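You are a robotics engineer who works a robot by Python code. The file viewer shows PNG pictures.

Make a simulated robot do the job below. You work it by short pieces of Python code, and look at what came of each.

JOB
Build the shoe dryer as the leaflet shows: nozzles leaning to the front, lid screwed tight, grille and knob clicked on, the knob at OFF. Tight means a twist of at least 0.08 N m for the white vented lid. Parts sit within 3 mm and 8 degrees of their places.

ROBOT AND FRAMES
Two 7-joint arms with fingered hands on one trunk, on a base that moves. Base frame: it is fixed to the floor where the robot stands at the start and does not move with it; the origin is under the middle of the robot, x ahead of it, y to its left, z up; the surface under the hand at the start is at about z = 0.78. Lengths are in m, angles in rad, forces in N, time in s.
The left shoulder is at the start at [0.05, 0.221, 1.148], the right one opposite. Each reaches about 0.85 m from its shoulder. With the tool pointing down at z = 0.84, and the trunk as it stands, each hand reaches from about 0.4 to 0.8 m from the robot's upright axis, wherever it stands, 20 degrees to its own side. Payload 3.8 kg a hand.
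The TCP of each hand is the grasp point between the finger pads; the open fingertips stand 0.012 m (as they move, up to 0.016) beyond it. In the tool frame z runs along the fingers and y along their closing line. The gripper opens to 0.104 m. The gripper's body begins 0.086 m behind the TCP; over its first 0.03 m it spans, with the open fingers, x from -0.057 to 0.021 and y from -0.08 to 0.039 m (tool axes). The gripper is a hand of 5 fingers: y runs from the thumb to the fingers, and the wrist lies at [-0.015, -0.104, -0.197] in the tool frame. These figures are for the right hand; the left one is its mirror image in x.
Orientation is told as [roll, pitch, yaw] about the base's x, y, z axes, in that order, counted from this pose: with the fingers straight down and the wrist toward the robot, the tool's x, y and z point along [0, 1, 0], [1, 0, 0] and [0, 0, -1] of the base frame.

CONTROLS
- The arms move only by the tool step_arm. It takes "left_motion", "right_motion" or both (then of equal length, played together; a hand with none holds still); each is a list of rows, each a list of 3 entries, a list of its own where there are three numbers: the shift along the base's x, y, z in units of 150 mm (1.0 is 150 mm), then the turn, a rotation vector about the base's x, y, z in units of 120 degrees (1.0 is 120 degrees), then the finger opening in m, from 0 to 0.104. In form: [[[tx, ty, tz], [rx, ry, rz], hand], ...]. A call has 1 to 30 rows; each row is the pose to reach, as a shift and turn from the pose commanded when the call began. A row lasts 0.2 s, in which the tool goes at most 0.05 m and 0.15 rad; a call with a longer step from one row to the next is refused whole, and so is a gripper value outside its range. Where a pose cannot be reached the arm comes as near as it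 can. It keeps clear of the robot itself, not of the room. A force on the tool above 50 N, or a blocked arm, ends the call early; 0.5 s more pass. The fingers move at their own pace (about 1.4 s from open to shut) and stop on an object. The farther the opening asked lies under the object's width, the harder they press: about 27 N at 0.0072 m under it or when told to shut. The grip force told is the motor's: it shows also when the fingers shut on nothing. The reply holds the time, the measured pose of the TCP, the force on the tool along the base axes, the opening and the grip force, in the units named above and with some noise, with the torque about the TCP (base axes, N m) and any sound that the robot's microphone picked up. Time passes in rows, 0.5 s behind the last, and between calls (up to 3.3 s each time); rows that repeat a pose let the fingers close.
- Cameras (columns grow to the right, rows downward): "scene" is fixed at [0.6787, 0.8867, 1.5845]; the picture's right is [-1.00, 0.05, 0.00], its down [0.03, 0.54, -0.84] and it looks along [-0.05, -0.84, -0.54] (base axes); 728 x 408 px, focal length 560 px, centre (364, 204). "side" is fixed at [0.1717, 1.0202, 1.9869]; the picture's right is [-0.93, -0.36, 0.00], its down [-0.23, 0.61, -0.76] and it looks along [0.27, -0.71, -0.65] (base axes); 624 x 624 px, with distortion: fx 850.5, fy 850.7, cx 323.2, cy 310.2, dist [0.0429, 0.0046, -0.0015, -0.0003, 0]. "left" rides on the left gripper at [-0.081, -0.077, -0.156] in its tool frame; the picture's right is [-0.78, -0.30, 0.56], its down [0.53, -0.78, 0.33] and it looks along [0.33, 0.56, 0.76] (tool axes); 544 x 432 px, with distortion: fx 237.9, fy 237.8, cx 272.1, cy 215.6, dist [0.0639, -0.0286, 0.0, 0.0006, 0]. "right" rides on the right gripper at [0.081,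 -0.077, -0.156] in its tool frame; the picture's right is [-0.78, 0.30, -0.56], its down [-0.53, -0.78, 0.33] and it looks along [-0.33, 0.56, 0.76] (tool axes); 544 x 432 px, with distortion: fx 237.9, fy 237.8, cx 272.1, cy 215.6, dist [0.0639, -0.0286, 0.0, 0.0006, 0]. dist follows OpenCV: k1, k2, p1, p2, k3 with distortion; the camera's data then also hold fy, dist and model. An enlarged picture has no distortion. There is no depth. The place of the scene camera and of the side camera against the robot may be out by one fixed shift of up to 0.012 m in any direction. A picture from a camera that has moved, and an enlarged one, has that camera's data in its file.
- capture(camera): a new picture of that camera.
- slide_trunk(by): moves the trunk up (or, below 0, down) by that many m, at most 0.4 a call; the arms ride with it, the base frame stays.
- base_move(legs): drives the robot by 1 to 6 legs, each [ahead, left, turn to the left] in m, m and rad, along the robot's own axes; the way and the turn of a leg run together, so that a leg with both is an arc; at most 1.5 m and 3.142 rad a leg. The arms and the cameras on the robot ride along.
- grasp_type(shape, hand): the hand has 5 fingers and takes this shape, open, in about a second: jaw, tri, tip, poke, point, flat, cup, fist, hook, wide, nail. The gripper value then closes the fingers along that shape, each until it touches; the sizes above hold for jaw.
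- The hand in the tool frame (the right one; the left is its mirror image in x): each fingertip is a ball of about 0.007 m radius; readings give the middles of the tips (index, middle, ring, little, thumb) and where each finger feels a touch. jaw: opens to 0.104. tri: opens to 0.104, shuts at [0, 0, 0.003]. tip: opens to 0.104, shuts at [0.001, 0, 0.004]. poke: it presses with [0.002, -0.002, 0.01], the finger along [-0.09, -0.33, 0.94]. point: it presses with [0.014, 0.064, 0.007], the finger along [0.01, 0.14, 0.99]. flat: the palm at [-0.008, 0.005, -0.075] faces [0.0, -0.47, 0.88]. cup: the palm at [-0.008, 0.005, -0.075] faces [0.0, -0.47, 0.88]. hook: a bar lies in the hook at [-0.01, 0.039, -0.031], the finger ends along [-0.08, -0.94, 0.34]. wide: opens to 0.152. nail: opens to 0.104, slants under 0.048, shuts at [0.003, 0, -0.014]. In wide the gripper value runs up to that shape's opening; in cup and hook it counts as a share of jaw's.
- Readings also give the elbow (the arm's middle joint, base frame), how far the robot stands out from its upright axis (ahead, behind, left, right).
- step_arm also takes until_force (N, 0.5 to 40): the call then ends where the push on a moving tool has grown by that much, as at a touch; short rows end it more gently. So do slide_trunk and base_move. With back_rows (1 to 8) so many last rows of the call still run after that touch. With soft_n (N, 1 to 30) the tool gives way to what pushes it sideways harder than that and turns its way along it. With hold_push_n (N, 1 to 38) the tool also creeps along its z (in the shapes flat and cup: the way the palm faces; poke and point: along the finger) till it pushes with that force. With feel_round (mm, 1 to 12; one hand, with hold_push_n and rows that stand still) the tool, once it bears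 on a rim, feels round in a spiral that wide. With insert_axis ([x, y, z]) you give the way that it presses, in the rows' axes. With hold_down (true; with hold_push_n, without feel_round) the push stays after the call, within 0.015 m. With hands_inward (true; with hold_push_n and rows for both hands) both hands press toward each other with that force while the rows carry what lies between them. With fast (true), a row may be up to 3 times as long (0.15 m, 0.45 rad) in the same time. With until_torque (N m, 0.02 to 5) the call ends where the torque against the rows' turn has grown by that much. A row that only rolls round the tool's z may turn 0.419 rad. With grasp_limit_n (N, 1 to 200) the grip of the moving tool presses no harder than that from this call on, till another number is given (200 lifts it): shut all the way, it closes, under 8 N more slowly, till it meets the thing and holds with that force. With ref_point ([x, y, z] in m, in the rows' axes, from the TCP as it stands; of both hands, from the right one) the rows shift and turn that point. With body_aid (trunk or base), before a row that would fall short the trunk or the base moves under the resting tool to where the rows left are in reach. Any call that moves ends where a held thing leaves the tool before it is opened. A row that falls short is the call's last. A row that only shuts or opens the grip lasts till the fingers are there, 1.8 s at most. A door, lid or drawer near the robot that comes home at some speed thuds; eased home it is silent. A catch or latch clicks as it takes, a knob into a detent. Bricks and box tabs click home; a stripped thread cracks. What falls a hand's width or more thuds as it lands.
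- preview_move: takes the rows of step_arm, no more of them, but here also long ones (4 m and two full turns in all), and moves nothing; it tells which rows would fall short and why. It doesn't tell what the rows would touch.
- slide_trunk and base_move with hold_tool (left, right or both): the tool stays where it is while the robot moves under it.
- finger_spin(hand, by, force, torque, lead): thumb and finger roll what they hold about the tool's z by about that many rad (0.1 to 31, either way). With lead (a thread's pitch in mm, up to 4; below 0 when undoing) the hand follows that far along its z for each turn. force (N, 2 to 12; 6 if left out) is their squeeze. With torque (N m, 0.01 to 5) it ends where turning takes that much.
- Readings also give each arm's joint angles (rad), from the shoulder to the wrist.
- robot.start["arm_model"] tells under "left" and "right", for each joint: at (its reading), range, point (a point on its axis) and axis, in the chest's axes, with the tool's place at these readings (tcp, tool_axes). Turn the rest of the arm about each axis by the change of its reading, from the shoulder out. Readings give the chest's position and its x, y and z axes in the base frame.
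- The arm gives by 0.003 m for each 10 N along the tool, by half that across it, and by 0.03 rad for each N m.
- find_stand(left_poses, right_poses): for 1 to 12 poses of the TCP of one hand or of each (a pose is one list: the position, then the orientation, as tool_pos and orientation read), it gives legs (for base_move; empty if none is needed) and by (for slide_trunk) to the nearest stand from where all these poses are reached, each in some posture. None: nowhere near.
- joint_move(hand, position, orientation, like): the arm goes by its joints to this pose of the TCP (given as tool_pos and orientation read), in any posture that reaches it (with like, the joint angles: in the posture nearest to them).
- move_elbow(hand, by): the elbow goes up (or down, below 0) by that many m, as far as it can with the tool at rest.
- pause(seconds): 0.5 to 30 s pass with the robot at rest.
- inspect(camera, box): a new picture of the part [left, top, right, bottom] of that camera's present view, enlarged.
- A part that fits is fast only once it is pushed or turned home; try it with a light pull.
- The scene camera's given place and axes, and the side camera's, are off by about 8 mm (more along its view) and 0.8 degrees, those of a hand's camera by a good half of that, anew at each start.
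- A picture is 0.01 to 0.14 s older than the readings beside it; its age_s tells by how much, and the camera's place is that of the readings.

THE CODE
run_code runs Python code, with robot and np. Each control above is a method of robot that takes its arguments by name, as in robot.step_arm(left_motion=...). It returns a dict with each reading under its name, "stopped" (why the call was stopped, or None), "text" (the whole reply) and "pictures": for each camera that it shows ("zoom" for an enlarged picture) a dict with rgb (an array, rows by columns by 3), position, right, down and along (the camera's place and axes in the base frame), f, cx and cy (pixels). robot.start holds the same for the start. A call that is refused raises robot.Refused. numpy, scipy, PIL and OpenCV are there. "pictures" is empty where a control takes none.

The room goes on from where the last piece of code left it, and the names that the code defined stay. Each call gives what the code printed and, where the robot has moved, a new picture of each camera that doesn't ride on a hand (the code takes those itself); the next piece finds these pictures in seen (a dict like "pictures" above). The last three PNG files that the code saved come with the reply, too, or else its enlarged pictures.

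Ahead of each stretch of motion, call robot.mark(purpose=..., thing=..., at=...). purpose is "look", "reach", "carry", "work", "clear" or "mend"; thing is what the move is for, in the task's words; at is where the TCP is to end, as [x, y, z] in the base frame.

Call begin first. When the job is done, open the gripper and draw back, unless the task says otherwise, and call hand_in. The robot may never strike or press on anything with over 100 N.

Request:
begin()

```text
The code runs in /workdir/runs/start0.
time: 0.0
left_tool_pos: [0.5426, 0.0365, 1.035]
left_orientation: [0.001, 0.0, 0.001]
left_ft_force: [0.0, 0.5, 0.2]
left_torque: [0.01, 0.0, -0.02]
left_opening: 0.1039
left_finger_force: 0.0
left_shape: jaw
left_fingertips: [[-0.0065, 0.0582, 0.0026], [0.0102, 0.0596, 0.0045], [0.0274, 0.0596, -0.0007], [0.043, 0.0569, -0.0191], [0.0005, -0.0591, 0.0025]]
left_joint angles: [1.019, 0.002, -0.501, 1.806, 0.124, -2.009, 0.541]
left_elbow: [0.2915, 0.2083, 0.9817]
right_tool_pos: [0.4453, -0.4158, 1.1071]
right_orientation: [0.0, 0.001, 0.0]
right_ft_force: [-0.3, -0.3, 0.5]
right_torque: [0.0, -0.02, 0.02]
right_opening: 0.1037
right_finger_force: 0.0
right_shape: jaw
right_fingertips: [[0.006, 0.0582, 0.0031], [-0.0111, 0.0584, 0.0042], [-0.0288, 0.0586, 0.0003], [-0.0427, 0.0568, -0.0187], [-0.0003, -0.0592, 0.0031]]
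right_joint angles: [0.733, 0.962, 0.278, 1.976, 1.054, -1.965, 0.195]
right_elbow: [0.163, -0.4622, 1.0316]
trunk travel left (down, up): [-0.226, 0.231]
robot x, y, heading: [-0.0049, -0.005, -0.001]
stands out: [0.618, 0.319, 0.295, 0.537]
chest position: [0.0109, -0.0005, 1.1533]
chest axes: [[0.9901, 0.0, -0.1401], [0.0, 1.0, 0.0001], [0.1401, -0.0001, 0.9901]]
at 0 s; pictures: scene, side
```

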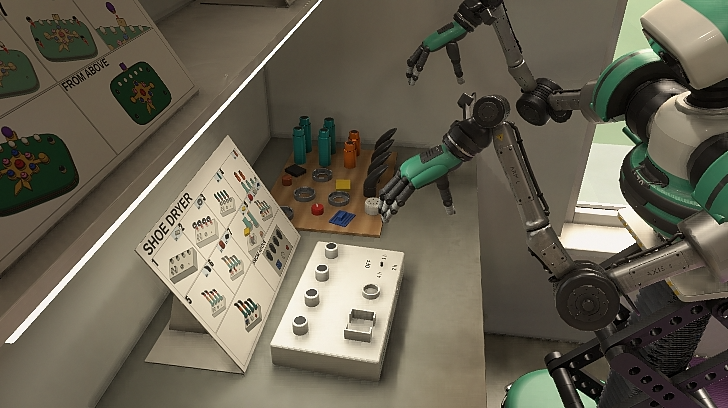

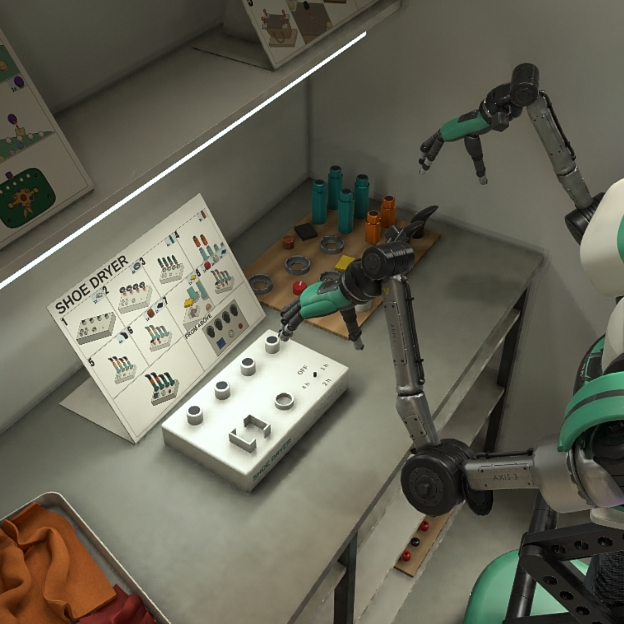

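```python
from PIL import Image
import cv2
def save(a,name,scale=1):
    im=Image.fromarray(a)
    if scale!=1: im=im.resize((int(im.width*scale),int(im.height*scale)),Image.LANCZOS)
    im.save(name)
r=robot.inspect(camera="side",box=[40,185,275,445]); print(r['text']); save(r['pictures']['zoom']['rgb'],'a.png')
r=robot.inspect(camera="scene",box=[130,130,305,380]); save(r['pictures']['zoom']['rgb'],'b.png')
r=robot.capture(camera="left"); print(r['text']); save(r['pictures']['left']['rgb'],'c.png',2)
print(robot.start.keys()); print(robot.start['arm_model'])
```

```text
2.40 times; it has an f, cx and cy of its own
taken
dict_keys(['stopped', 'text', 'time', 'left_tool_pos', 'left_orientation', 'left_ft_force', 'left_torque', 'left_opening', 'left_finger_force', 'left_shape', 'left_fingertips', 'left_joint angles', 'left_elbow', 'right_tool_pos', 'right_orientation', 'right_ft_force', 'right_torque', 'right_opening', 'right_finger_force', 'right_shape', 'right_fingertips', 'right_joint angles', 'right_elbow', 'trunk travel left (down, up)', 'robot x, y, heading', 'stands out', 'chest position', 'chest axes', 'pictures', 'arm_model'])
{'left': {'at': [1.0198, 0.00227, -0.50021, 1.80711, 0.12462, -2.0094, 0.54175], 'range': [[-1.15192, 2.96706], [-0.40143, 2.56563], [-2.56563, 2.56563], [0.03491, 2.51327], [-2.86234, 2.86234], [-2.00713, 2.00713], [-3.00197, 3.00197]], 'point': [[0.0397, 0.1522, 0.0002], [0.0397, 0.2212, 0.0002], [0.1143, 0.2214, -0.0456], [0.3021, 0.2077, -0.1305], [0.3558, 0.1554, -0.0513], [0.4111, 0.0514, 0.1381], [0.45, 0.0514, 0.0992]], 'axis': [[0.0, -1.0, 0.0001], [0.5233, 0.0001, 0.8521], [-0.8521, -0.0021, 0.5233], [-0.2493, -0.8776, -0.4096], [-0.2479, 0.4667, -0.849], [-0.3637, -0.8571, -0.3649], [-0.7076, -0.0005, 0.7066]], 'slides': [False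, False, False, False, False, False, False], 'tcp': [0.5421, 0.0364, -0.0426], 'tool_axes': [[-0.0007, 1.0, 0.0], [0.9902, 0.0007, 0.1399], [0.1399, 0.0001, -0.9902]]}, 'right': {'at': [0.73251, 0.96237, 0.27803, 1.97571, 1.054, -1.96524, 0.19548], 'range': [[-1.15192, 2.96706], [-0.40143, 2.56563], [-2.56563, 2.56563], [0.03491, 2.51327], [-2.86234, 2.86234], [-2.00713, 2.00713], [-3.00197, 3.00197]], 'point': [[0.0397, -0.152, 0.0002], [0.0397, -0.221, 0.0002], [0.0732, -0.2929, -0.037], [0.168, -0.4652, -0.0998], [0.2236, -0.4706, -0.0062], [0.3056, -0.4306, 0.1973], [0.3446, -0.4306, 0.1585]], 'axis': [[0.0, -1.0, 0.0001], [-0.7433, -0.0001, -0.6689], [0.3823, -0.8206, -0.4248], [-0.7318, -0.5496, 0.403], [0.3679, 0.1792, 0.9125], [0.1372, -0.981, 0.1374], [0.7077, 0.0, -0.7065]], 'slides': [False, False, False, False, False, False, False], 'tcp': [0.4367, -0.4156, 0.0167], 'tool_axes': [[0.0, 1.0, 0.0001], [0.9902, -0.0001, 0.14], [0.14, 0.0001, -0.9902]]}}
at 0 s; pictures: a.png, b.png, c.png
```

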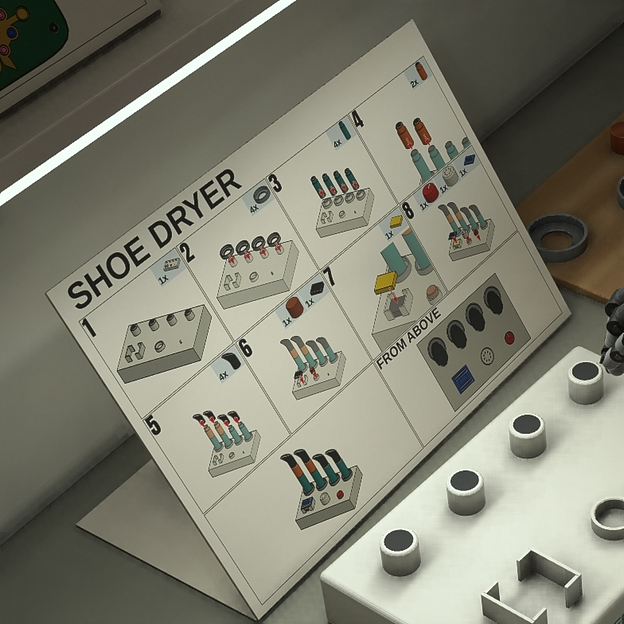

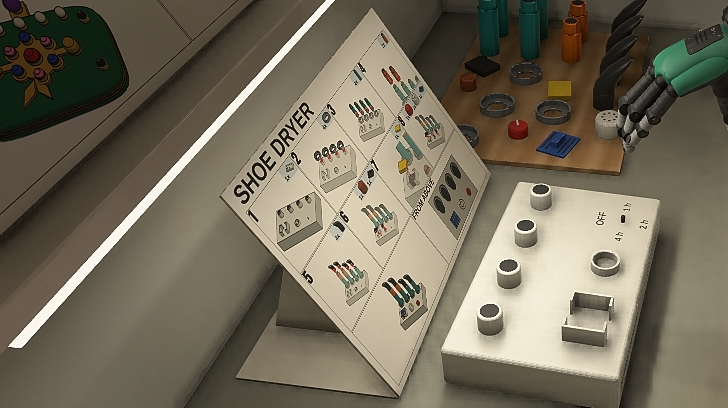

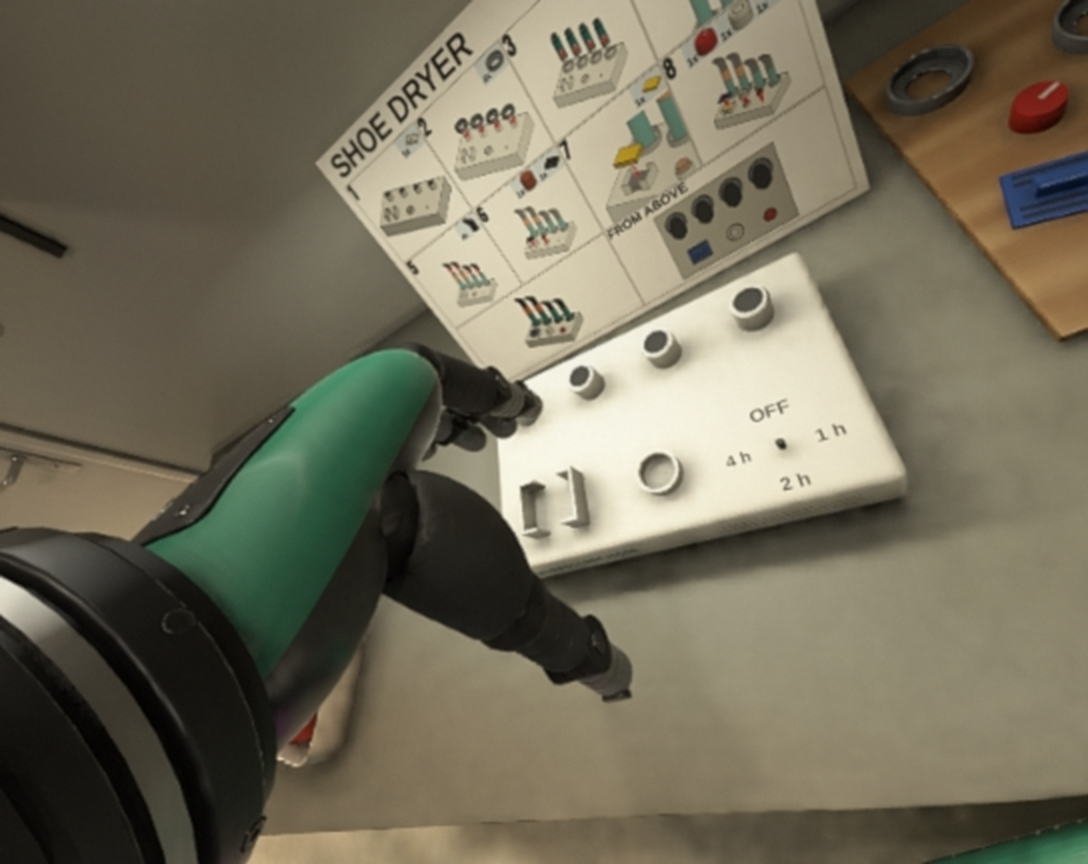

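```python
def zoom(cam,box):
    r=robot.inspect(camera=cam,box=box); return r['pictures']['zoom']
z=zoom('left',[160,20,265,103]);save(z['rgb'],'a.png',1.6)
z=zoom('left',[250,0,345,76]);save(z['rgb'],'b.png',1.6)
z=zoom('left',[290,20,400,120]);save(z['rgb'],'c.png',1.6)
print(z.keys())
```

```text
dict_keys(['position', 'right', 'down', 'along', 'f', 'cx', 'cy', 'age_s', 'rgb'])
at 0 s; pictures: a.png, b.png, c.png
```

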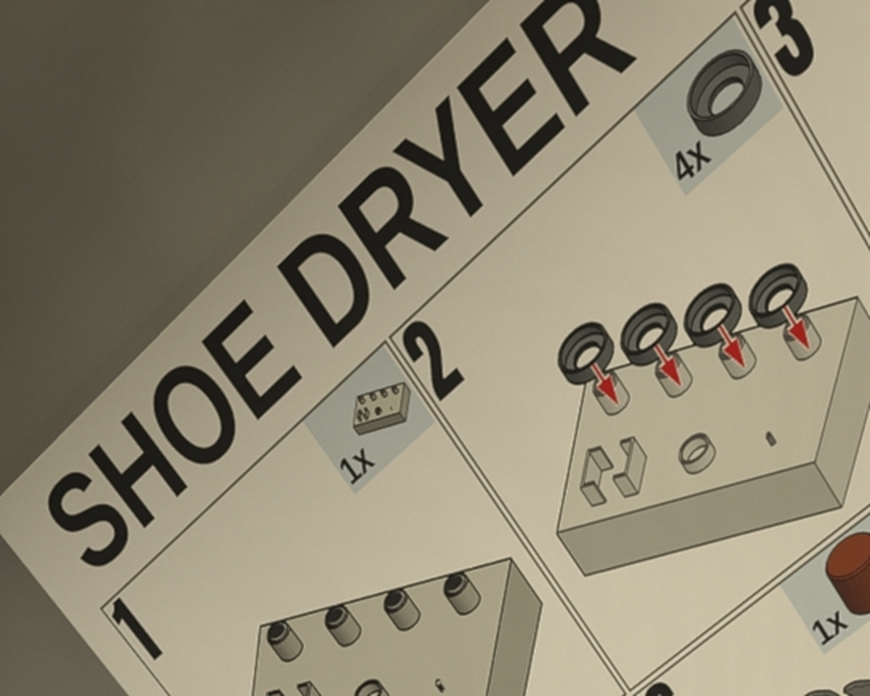

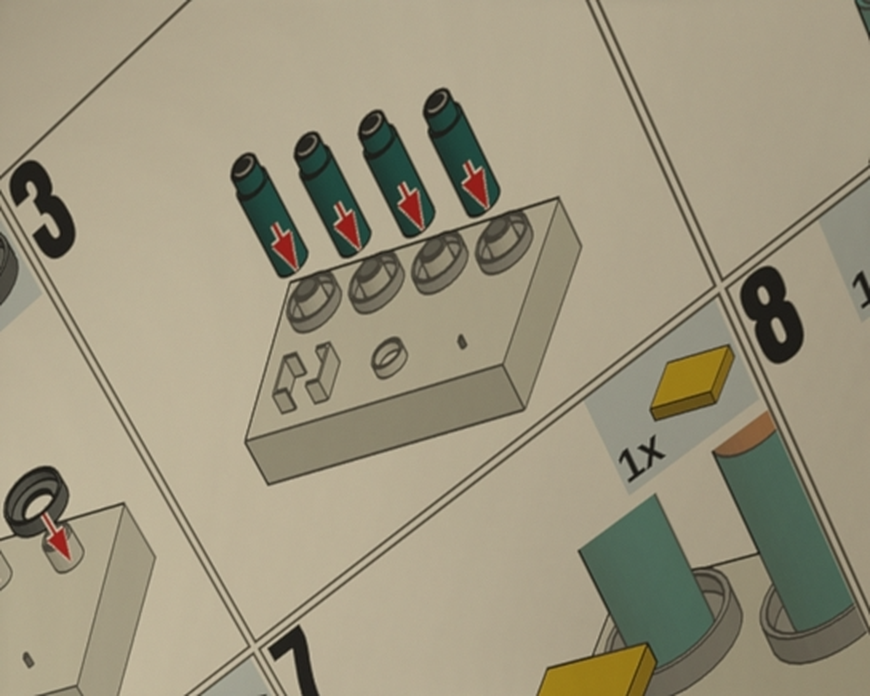

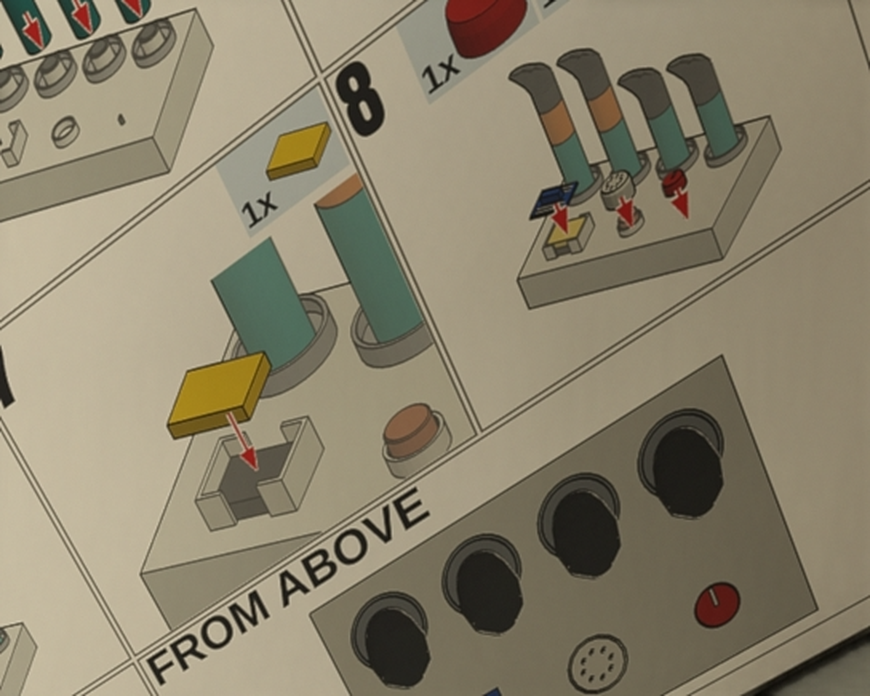

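```python
z=zoom('left',[200,75,310,175]);save(z['rgb'],'a.png',1.6)
z=zoom('left',[300,60,410,150]);save(z['rgb'],'b.png',1.6)
z=zoom('side',[160,200,265,305]);save(z['rgb'],'c.png',1.6)
```

```text
at 0 s; pictures: a.png, b.png, c.png
```

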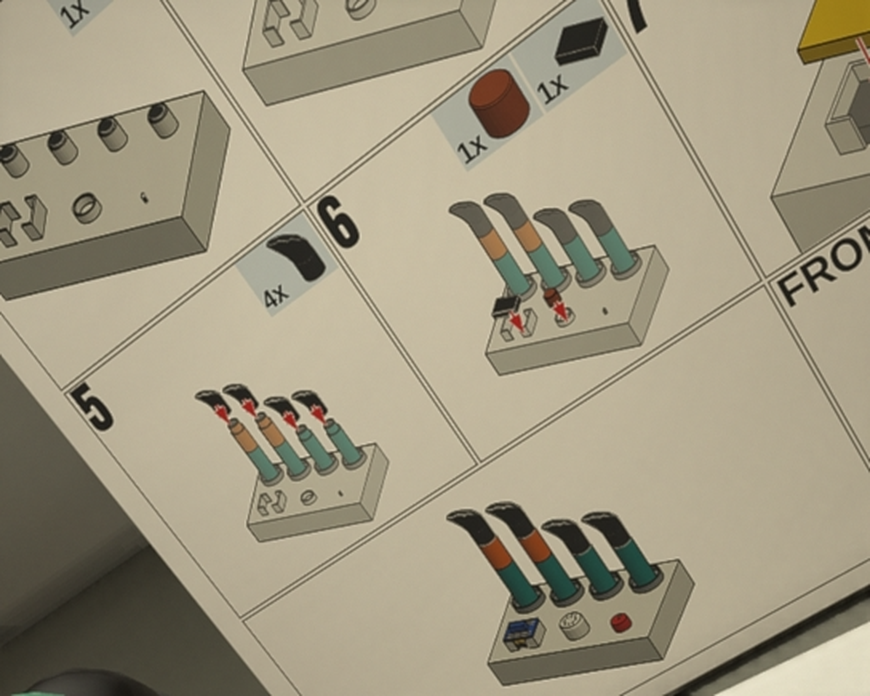

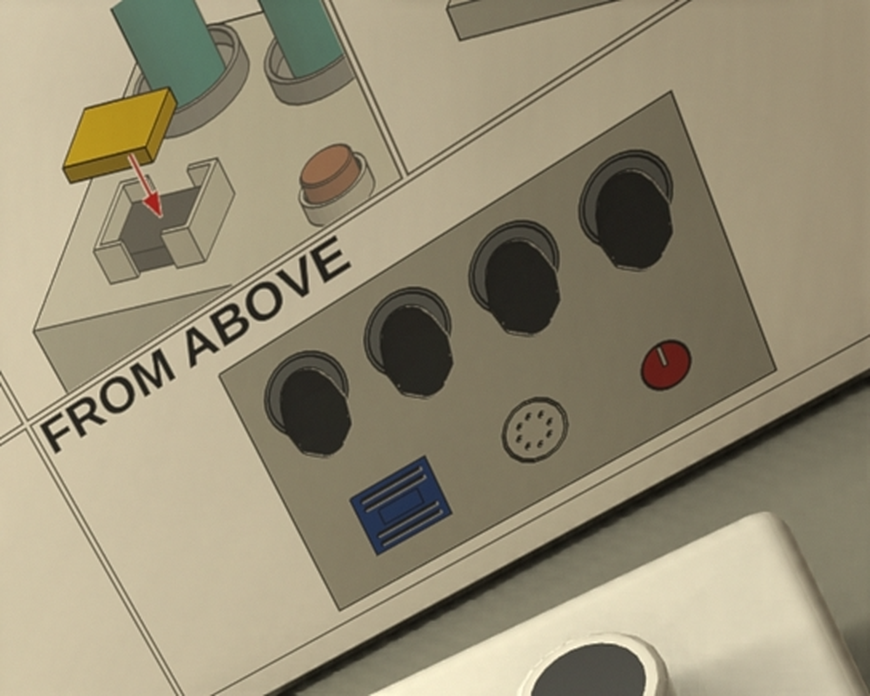

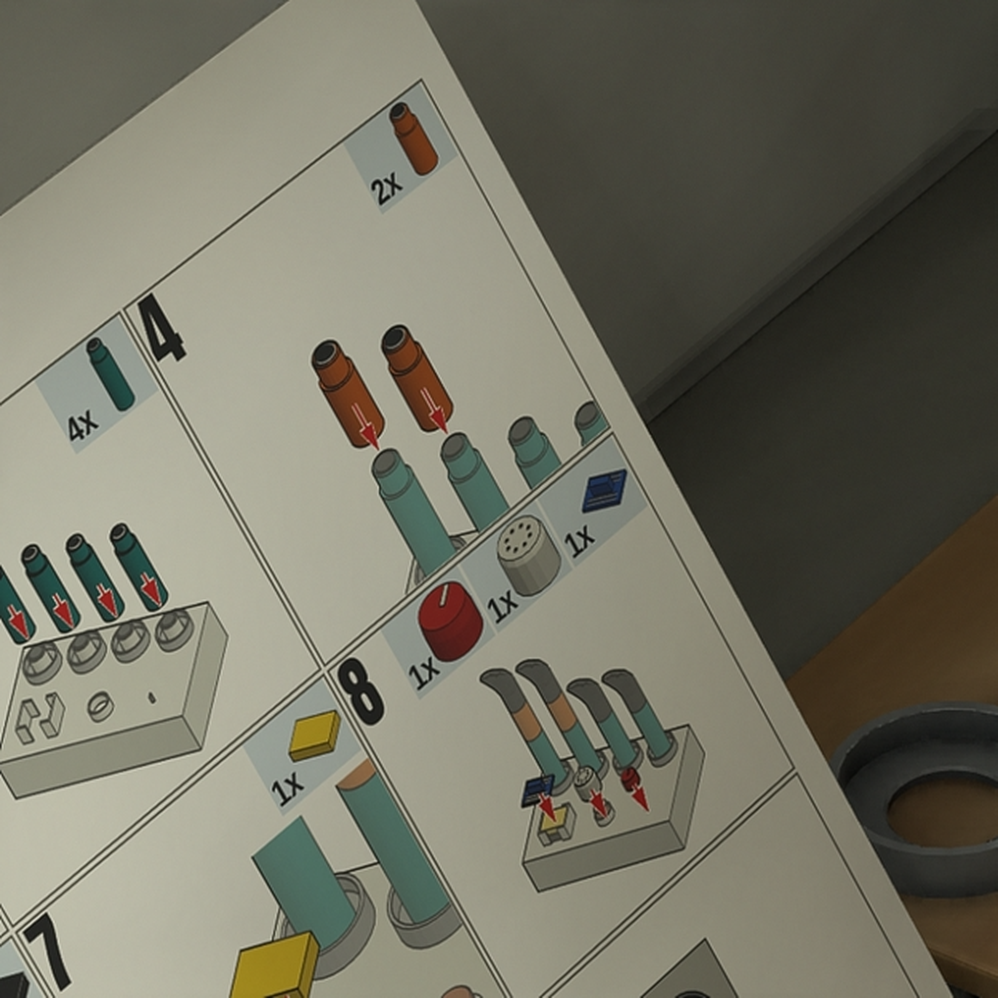

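```python
r=robot.capture(camera="right"); PR0=r['pictures']['right']; save(PR0['rgb'],'a.png',2)
z=zoom('scene',[260,105,410,245]);save(z['rgb'],'b.png',2); ZS_board=z
z=zoom('side',[235,155,445,345]);save(z['rgb'],'c.png',1.8); ZD_board=z
print({k:v for k,v in PR0.items() if k!='rgb'})
print({k:v for k,v in z.items() if k!='rgb'},z['rgb'].shape, ZS_board['rgb'].shape)
```

```text
{'position': array([ 0.3683, -0.3328,  1.2642]), 'right': array([ 0.2967, -0.7763,  0.5561]), 'down': array([-0.7774, -0.5346, -0.3315]), 'along': array([ 0.5547, -0.3339, -0.7621]), 'f': 237.9, 'cx': 272.1, 'cy': 215.6, 'fy': 237.8, 'dist': array([ 0.0639, -0.0286,  0.    ,  0.0006,  0.    ]), 'model': 'radial', 'age_s': 0.045}
{'position': array([0.1717, 1.0202, 1.9869]), 'right': array([-0.9336, -0.3583,  0.    ]), 'down': array([-0.2333,  0.6079, -0.759 ]), 'along': array([ 0.2719, -0.7086, -0.6511]), 'f': 2529.2, 'cx': 261.9, 'cy': 490.3, 'age_s': 0.048} (624, 624, 3) (408, 728, 3)
at 0 s; pictures: a.png, b.png, c.png
```

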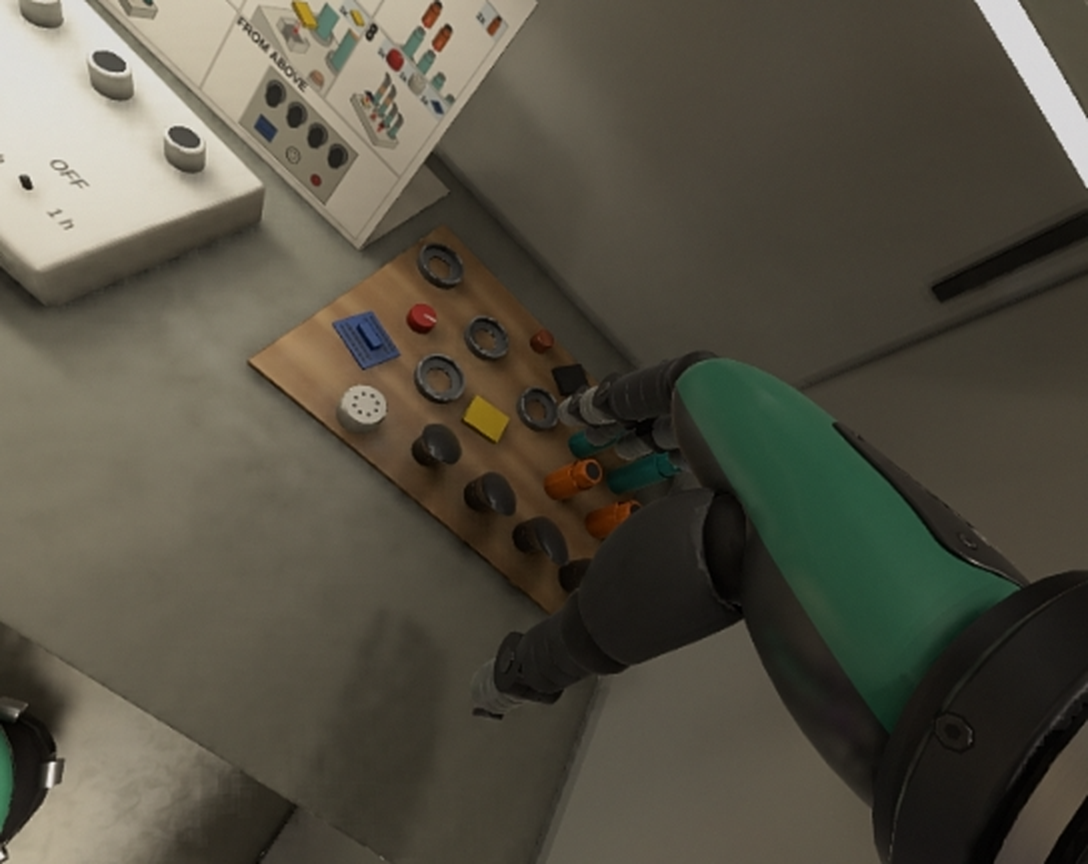

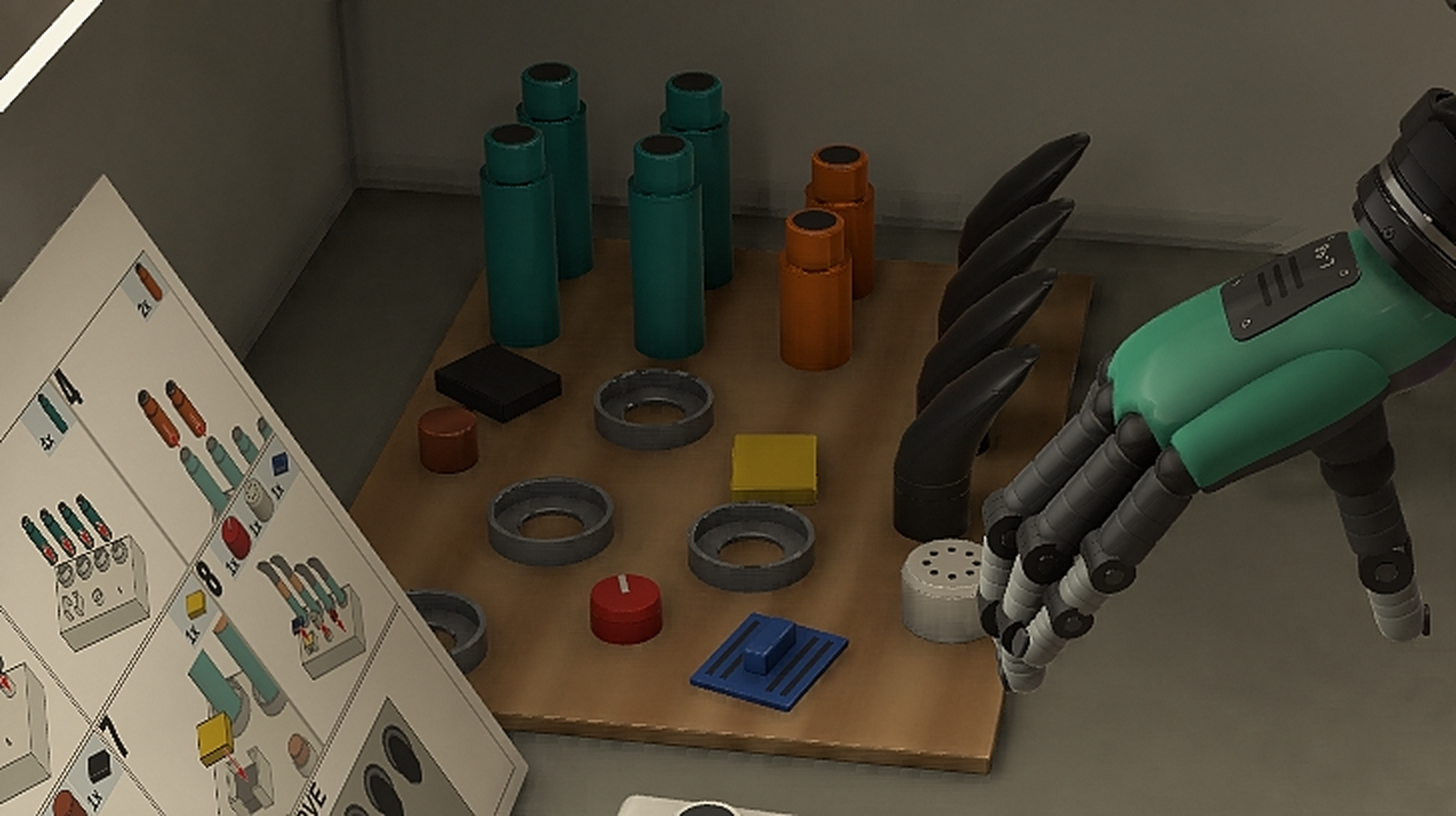

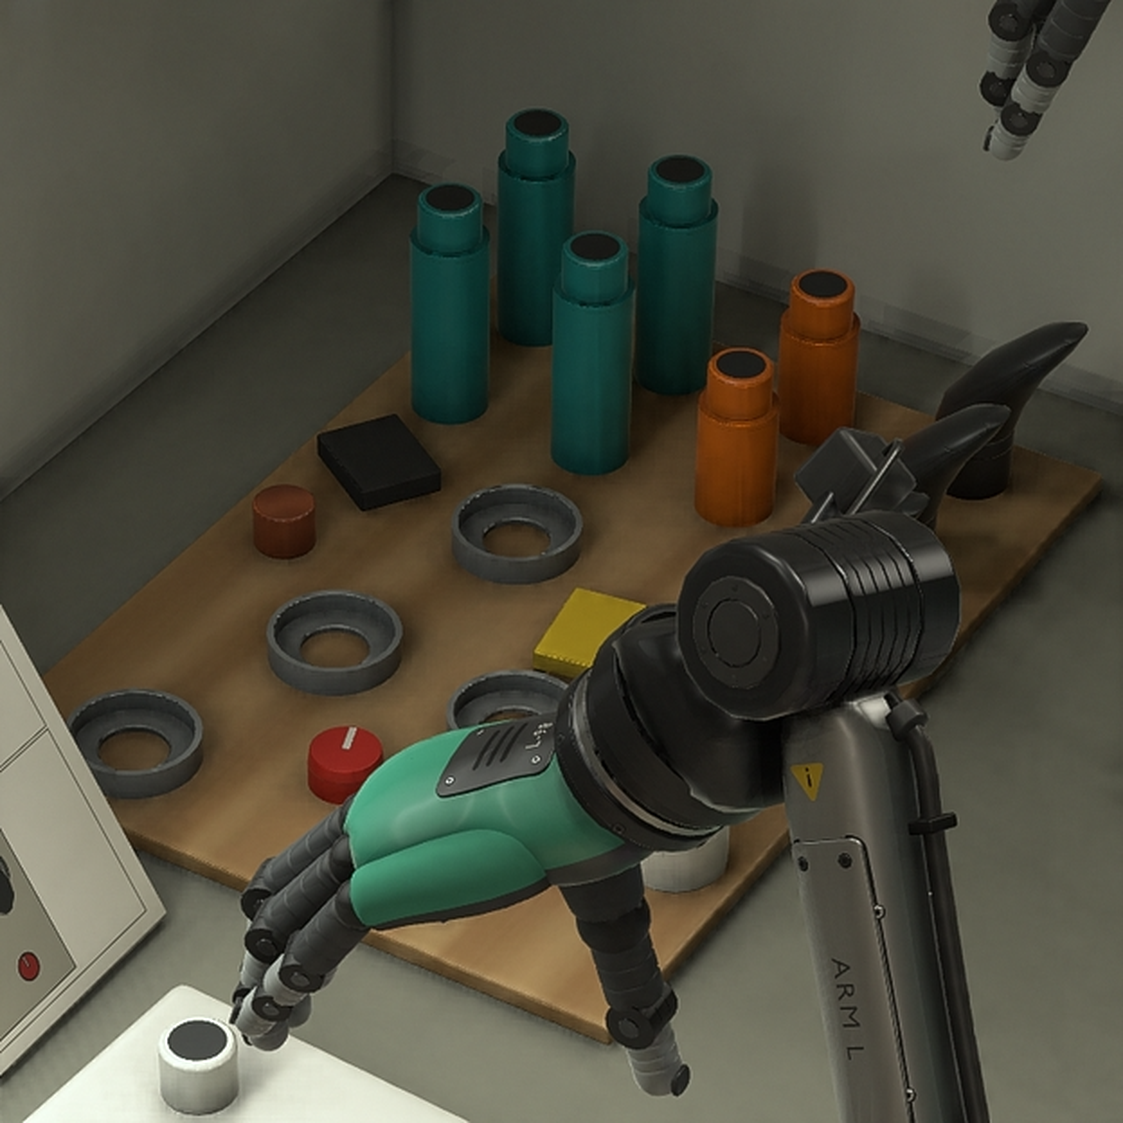

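```python
import pickle
from scipy.spatial.transform import Rotation as Rot
from scipy.optimize import least_squares
def grid(z,name,scale=2,step=50):
    im=cv2.resize(z['rgb'],None,fx=scale,fy=scale,interpolation=cv2.INTER_CUBIC)
    Image.fromarray(im).save(name)
ZS_unit=zoom('scene',[262,235,412,385]);grid(ZS_unit,'a.png',2)
ZD_unit=zoom('side',[158,315,355,500]);grid(ZD_unit,'b.png',2)
ZL_unit=zoom('left',[240,115,460,295]);grid(ZL_unit,'c.png',2)
for z in (ZS_unit,ZD_unit,ZL_unit): print({k:v for k,v in z.items() if k!='rgb'})
```

```text
{'position': array([0.6787, 0.8867, 1.5845]), 'right': array([-0.9985,  0.054 ,  0.    ]), 'down': array([ 0.0294,  0.5435, -0.8389]), 'along': array([-0.0453, -0.8376, -0.5443]), 'f': 1524.5, 'cx': 437.4, 'cy': -84.3, 'age_s': 0.046}
{'position': array([0.1717, 1.0202, 1.9869]), 'right': array([-0.9336, -0.3583,  0.    ]), 'down': array([-0.2333,  0.6079, -0.759 ]), 'along': array([ 0.2719, -0.7086, -0.6511]), 'f': 2698.2, 'cx': 523.1, 'cy': 3.6, 'age_s': 0.048}
{'position': array([ 0.4634, -0.0448,  1.1914]), 'right': array([-0.2954, -0.7755, -0.5579]), 'down': array([-0.7772,  0.5347, -0.3317]), 'along': array([ 0.5555,  0.3356, -0.7608]), 'f': 580.5, 'cx': 88.2, 'cy': 242.7, 'age_s': 0.02}
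at 0 s; pictures: a.png, b.png, c.png
```

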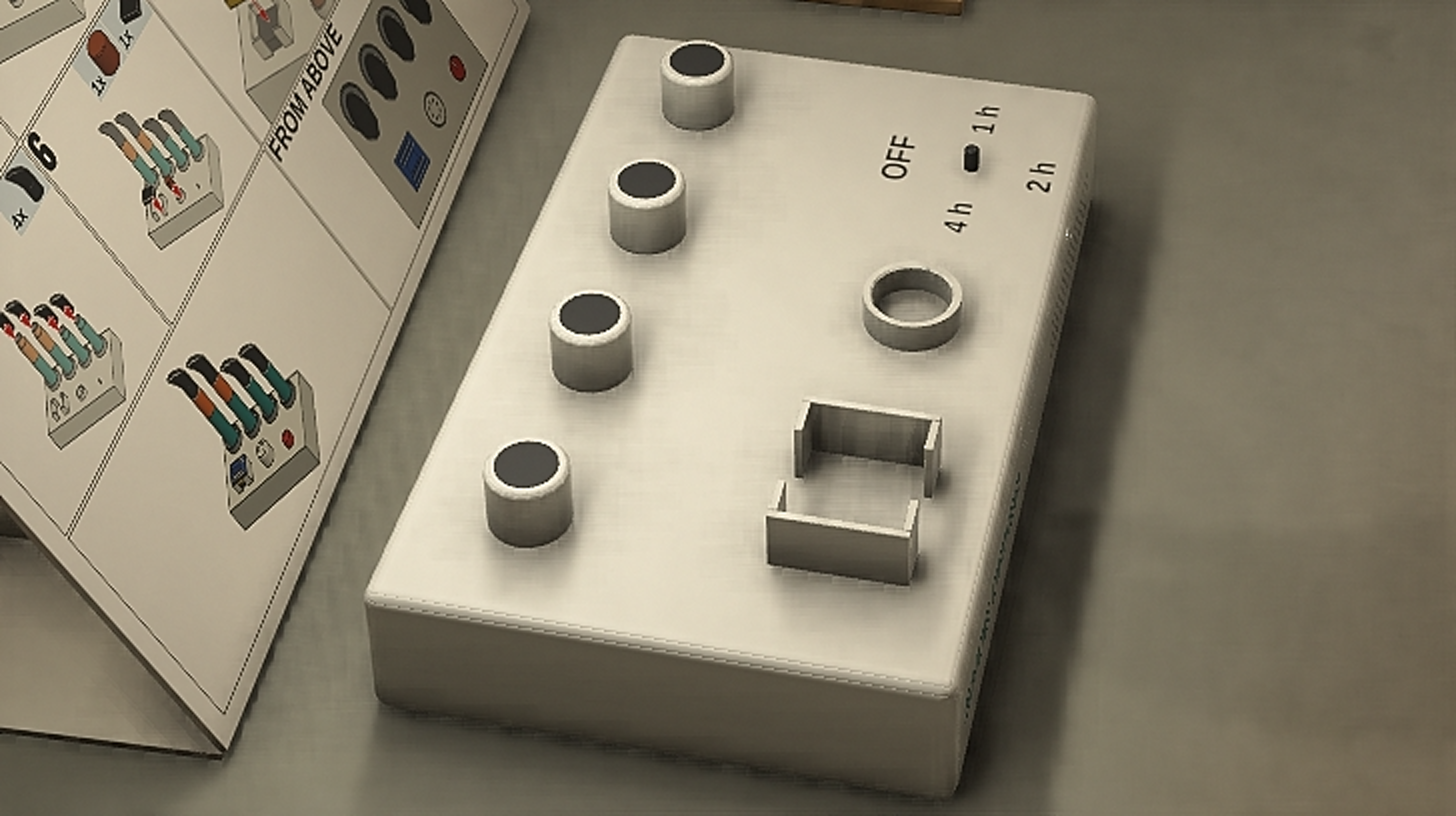

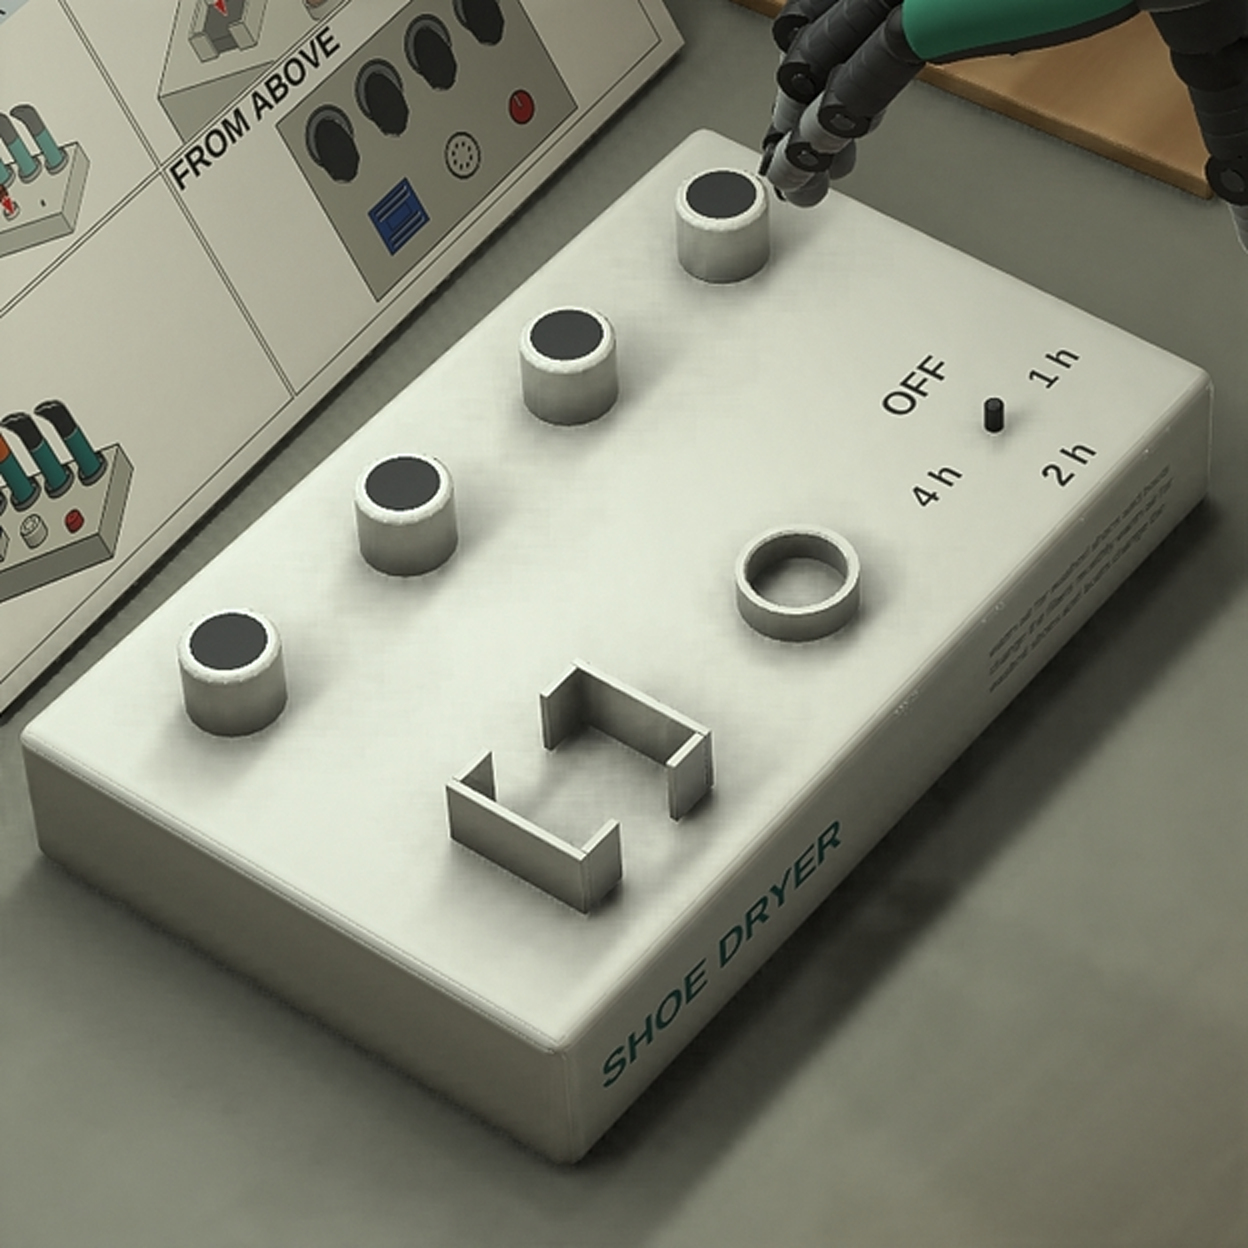

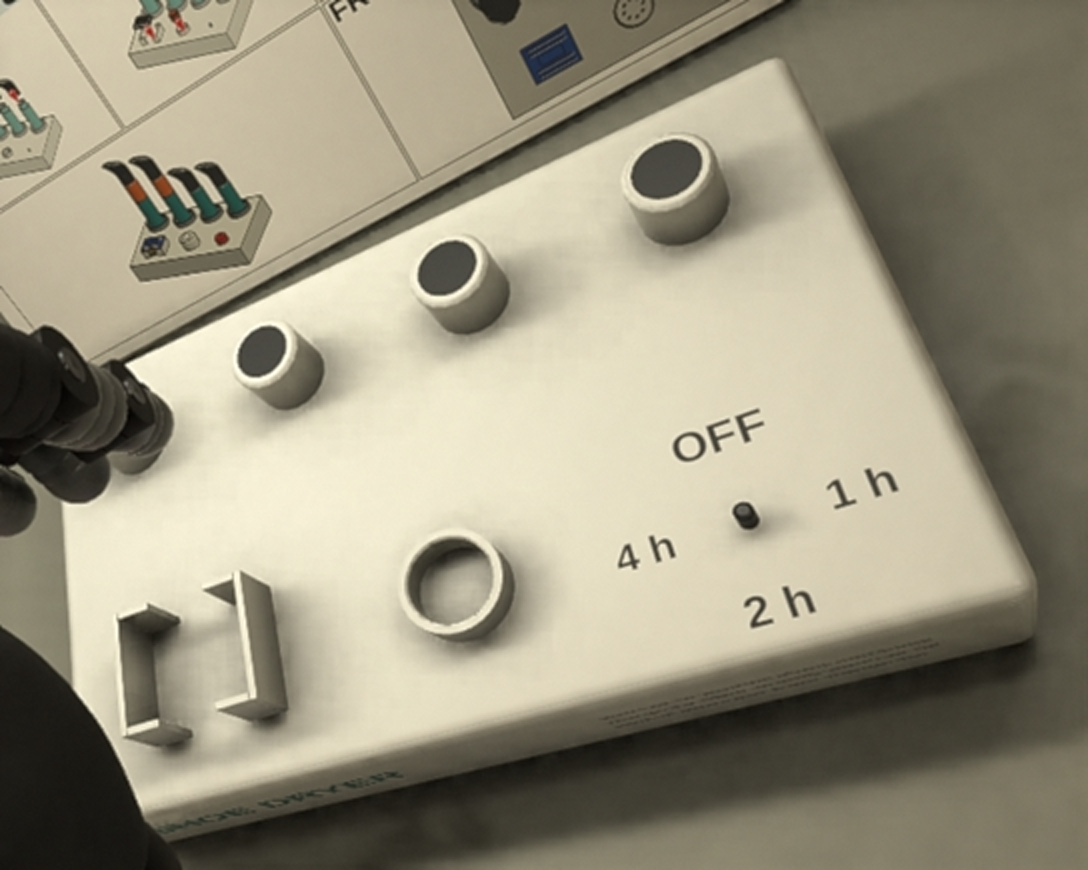

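```python
np.set_printoptions(precision=4,suppress=True,linewidth=160)
def camR(c): 
    M=np.array([c['right'],c['down'],c['along']],float).T
    U,_,V=np.linalg.svd(M); return U@V
def ray(c,u,v):
    if 'dist' in c and c['dist'] is not None:
        K=np.array([[c['f'],0,c['cx']],[0,c.get('fy',c['f']),c['cy']],[0,0,1]])
        x,y=cv2.undistortPoints(np.array([[[u,v]]],float),K,np.array(c['dist'],float))[0,0]
    else: x,y=(u-c['cx'])/c['f'],(v-c['cy'])/c['f']
    d=camR(c)@np.array([x,y,1.]); return np.array(c['position'],float),d/np.linalg.norm(d)
def proj(c,P):
    P=np.atleast_2d(P); q=(P-np.array(c['position']))@camR(c)
    x,y=q[:,0]/q[:,2],q[:,1]/q[:,2]
    if 'dist' in c and c['dist'] is not None:
        k1,k2,p1,p2,k3=c['dist']; r2=x*x+y*y; s=1+k1*r2+k2*r2*r2+k3*r2**3
        x,y=x*s+2*p1*x*y+p2*(r2+2*x*x), y*s+p1*(r2+2*y*y)+2*p2*x*y
    o=np.stack([c['f']*x+c['cx'],c.get('fy',c['f'])*y+c['cy']],1)
    return o[0] if len(o)==1 else o
def tri(rays):
    A=np.zeros((3,3));b=np.zeros(3)
    for o,d in rays:
        M=np.eye(3)-np.outer(d,d);A+=M;b+=M@o
    P=np.linalg.solve(A,b)
    return P,np.array([np.linalg.norm(np.cross(P-o,d)) for o,d in rays])
def onz(c,u,v,z):
    o,d=ray(c,u,v); return o+d*(z-o[2])/d[2]
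S=lambda u,v:ray(ZS_unit,u/2,v/2);D=lambda u,v:ray(ZD_unit,u/2,v/2);L=lambda u,v:ray(ZL_unit,u/2,v/2);R_=lambda u,v:ray(PR0,u/2,v/2)
SB=lambda u,v:ray(ZS_board,u/2,v/2);DB=lambda u,v:ray(ZD_board,u/1.8,v/1.8)
F={'s4':[S(697,59),D(721,194),L(666,169),R_(183,137)],
's3':[S(647,180),D(566,334),L(446,267),R_(109,62)],
's2':[S(590,314),D(402,483),L(262,351)],
's1':[S(526,464),D(228,641)],
'well':[S(913,293),D(797,570),L(453,582)],
'shaft':[S(971,148),D(993,402),L(743,509),R_(25,177)],
'lid':[SB(951,562),R_(363,405)],
'knob':[SB(625,595),DB(345,750),R_(423,316)],
'ringA':[SB(551,507),DB(334,633),R_(487,337)],
'ringB':[SB(654,398),DB(517,524),R_(540,409)],
'ringC':[SB(751,532),R_(440,377)],
'ringD':[DB(135,733),R_(441,264)],
'cart':[SB(448,424),DB(284,504),R_(543,340)],
't1':[SB(513,134),DB(449,198)],'t2':[SB(663,146),DB(595,246)],'t3':[SB(549,72),DB(537,123)],'t4':[SB(693,81),DB(680,169)],
'o1':[SB(814,220),DB(741,364),R_(593,471)],'o2':[SB(839,155),DB(823,285)]}
for k,v in F.items():
    P,e=tri(v);print(k,P,e*1000)
```

```text
s4 [ 0.705  -0.0949  0.8489] [10.5954  4.2823  2.0173  4.6725]
s3 [ 0.7242 -0.0207  0.8485] [10.5248  4.2067  1.7324  4.8656]
s2 [0.7418 0.0541 0.8476] [8.1338 5.6944 2.5702]
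s1 [0.7575 0.1365 0.8554] [6.1525 6.1525]
well [0.6249 0.0329 0.8332] [8.7666 6.4596 2.5899]
shaft [ 0.5986 -0.0535  0.8327] [11.3411  5.0562  2.5777  4.6005]
lid [ 0.5951 -0.3357  0.8023] [7.6455 7.6455]
knob [ 0.7428 -0.3347  0.7939] [11.4147  5.9933  5.8454]
ringA [ 0.7785 -0.4124  0.7917] [10.777   6.2373  5.9075]
ringB [ 0.7329 -0.5174  0.7896] [12.4004  7.0987  7.0967]
ringC [ 0.6832 -0.3876  0.7899] [8.1835 8.1835]
ringD [ 0.8378 -0.3209  0.7912] [0.4654 0.4654]
cart [ 0.8297 -0.4809  0.7989] [11.2356  7.315   5.3079]
t1 [ 0.7908 -0.5734  0.9069] [7.8164 7.8164]
t2 [ 0.7183 -0.5615  0.905 ] [8.5131 8.5131]
t3 [ 0.7761 -0.6452  0.9073] [8.1136 8.1136]
t4 [ 0.7035 -0.6315  0.9069] [8.278 8.278]
o1 [ 0.6516 -0.5806  0.8546] [13.4479  7.3503  8.1441]
o2 [ 0.631  -0.6176  0.8712] [8.506 8.506]
at 0 s; pictures: none, as the robot has not moved
```

```python
SIZE={'scene':(728,408),'side':(624,624),'left':(544,432),'right':(544,432)}
def cap(cam): return robot.capture(camera=cam)['pictures'][cam]
C0={c:cap(c) for c in SIZE}
def zoom_at(cam,u,v,k=6):
    W,H=SIZE[cam]; w,h=W/k,H/k
    l=min(max(u-w/2,0),W-w); t=min(max(v-h/2,0),H-h)
    return zoom(cam,[float(l),float(t),float(l+w),float(t+h)])
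def dirpx(c,d): return proj(c,np.array(c['position'])+d)
def dark_disc(z,u,v,rmax=70,n=72,show=None):
    g=z['rgb'].astype(np.float32); g=cv2.GaussianBlur(g,(0,0),0.8)
    for it in range(2):
        c0=np.median(g[int(v)-2:int(v)+3,int(u)-2:int(u)+3].reshape(-1,3),0)
        dist=np.linalg.norm(g-c0,axis=2)
        pts=[]
        for a in np.linspace(0,2*np.pi,n,endpoint=False):
            rr=np.arange(0,rmax,0.25); xs=(u+rr*np.cos(a)).astype(np.float32); ys=(v+rr*np.sin(a)).astype(np.float32)
            p=cv2.remap(dist,xs[None],ys[None],cv2.INTER_LINEAR)[0]
            i=np.argmax(p>25)
            if i==0: continue
            top=p[i:i+12].max(); j=max(i-12,0)+np.argmax(p[max(i-12,0):]>top/2)
            pts.append([xs[j],ys[j]])
        pts=np.array(pts,np.float32)
        keep=np.ones(len(pts),bool)
        for _ in range(4):
            e=cv2.fitEllipse(pts[keep]); (cx,cy),(A,B),an=e; t=np.radians(an)
            q=(pts-[cx,cy])@np.array([[np.cos(t),-np.sin(t)],[np.sin(t),np.cos(t)]])
            res=(np.hypot(q[:,0]/(A/2),q[:,1]/(B/2))-1)*min(A,B)/2
            keep=np.abs(res)<max(0.5,2.5*np.median(np.abs(res))*1.48)
        u,v=cx,cy
    return e,pts[keep],np.std(res[keep])
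OBS=[]  # name, cam, picture meta, u, v
camn={tuple(np.round(C0[c]['position'],1)):c for c in C0}
def whichcam(o): return min(C0,key=lambda c:np.linalg.norm(C0[c]['position']-o))
tiles=[]
for k in ['s1','s2','s3','s4','t1','t2','t3','t4','o1','o2']:
    for o,d in F[k]:
        cam=whichcam(o); u,v=dirpx(C0[cam],d)
        z=zoom_at(cam,u,v); uu,vv=dirpx(z,d)
        try:
            e,pts,s=dark_disc(z,uu,vv,rmax=90)
        except Exception as ex: print(k,cam,ex); continue
        print(k,cam,np.round([uu,vv],1),np.round(e[0],1),np.round(e[1],1),round(s,2),len(pts),z['f'])
        OBS.append(dict(n=k,cam=cam,c={a:b for a,b in z.items() if a!='rgb'},uv=np.array(e[0]),pts=pts))
        im=z['rgb'].copy(); cv2.ellipse(im,e,(255,0,0),1)
        im=cv2.copyMakeBorder(im,80,80,80,80,0); tiles.append(im[int(vv):int(vv)+160,int(uu):int(uu)+160])
def mosaic(tiles,name,n=7,scale=1):
    t=list(tiles)
    while len(t)%n: t.append(np.zeros_like(t[0]))
    save(np.vstack([np.hstack(t[i:i+n]) for i in range(0,len(t),n)]),name,scale)
mosaic(tiles,'a.png')
```

```text
s1 scene [364.2 203.9] [364.  204.2] [52.  73.4] 0.11 72 3362.9
s1 side [311.3 311.9] [311.3 311.8] [54.1 74.6] 0.11 72 5108.4
s2 scene [364.  204.1] [363.3 203.8] [46.3 68.8] 0.12 72 3362.9
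s2 side [311.3 312.2] [311.5 312.2] [51.2 71.9] 0.1 72 5108.4
s2 left [272.9 216.9] [272.  217.3] [53.4 71. ] 0.1 72 1431.9
s3 scene [363.8 203.9] [362.7 203.7] [41.5 64.9] 0.11 72 3362.9
s3 side [311.4 311.9] [311.4 312.1] [48.2 69.6] 0.1 72 5104.3
s3 left [273.8 217. ] [274.6 218. ] [61.4 80.6] 0.11 72 1443.4
s3 right [286.5 201. ] [285.9 199. ] [ 53.9 106.8] 0.11 72 1386.5
s4 scene [364.1 204.2] [363.7 205.1] [37.3 61.3] 0.1 72 3361.1
s4 side [311.8 312.1] [311.6 312. ] [45.7 67.4] 0.09 72 5104.3
s4 left [274.3 217.5] [274.4 217.2] [69.1 94.9] 0.1 72 1451.8
s4 right [273.2 217.9] [276.5 218.4] [ 57.7 101.5] 0.09 72 1471.0
t1 scene [364.1 203.9] [363.8 203.8] [20.7 46. ] 0.17 72 3361.1
t1 side [311.9 311.1] [312.5 310.3] [30.2 54.7] 0.11 72 5104.3
t2 scene [364.  203.7] [363.2 202.2] [21.  45.9] 0.19 72 3362.9
t2 side [312.  311.2] [311.4 311.5] [30.7 55.8] 0.13 72 5104.3
t3 scene [364.  203.7] [364.  203.3] [19.7 44.9] 0.14 70 3361.1
t3 side [311.7 311.2] [311.7 310.6] [29.9 53. ] 0.28 72 5108.4
t4 scene [364. 204.] [364.1 204.5] [20.5 44.8] 0.22 71 3361.1
t4 side [311.8 311.6] [311.6 311.9] [31.5 53.4] 0.38 72 5108.4
o1 scene [364.1 204.3] [364.3 204.2] [20.9 45.4] 0.14 72 3362.9
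o1 side [311.8 311.3] [311.3 311.5] [31.8 56. ] 0.08 72 5108.4
o1 right [272.9 218. ] [271.6 217.4] [42.2 58.1] 0.08 72 1434.5
o2 scene [364. 204.] [364.  203.6] [19.5 43.7] 0.1 72 3362.9
o2 side [311.5 311.2] [311.  310.3] [30.3 54.7] 0.08 72 5108.4
at 0 s; pictures: a.png
```

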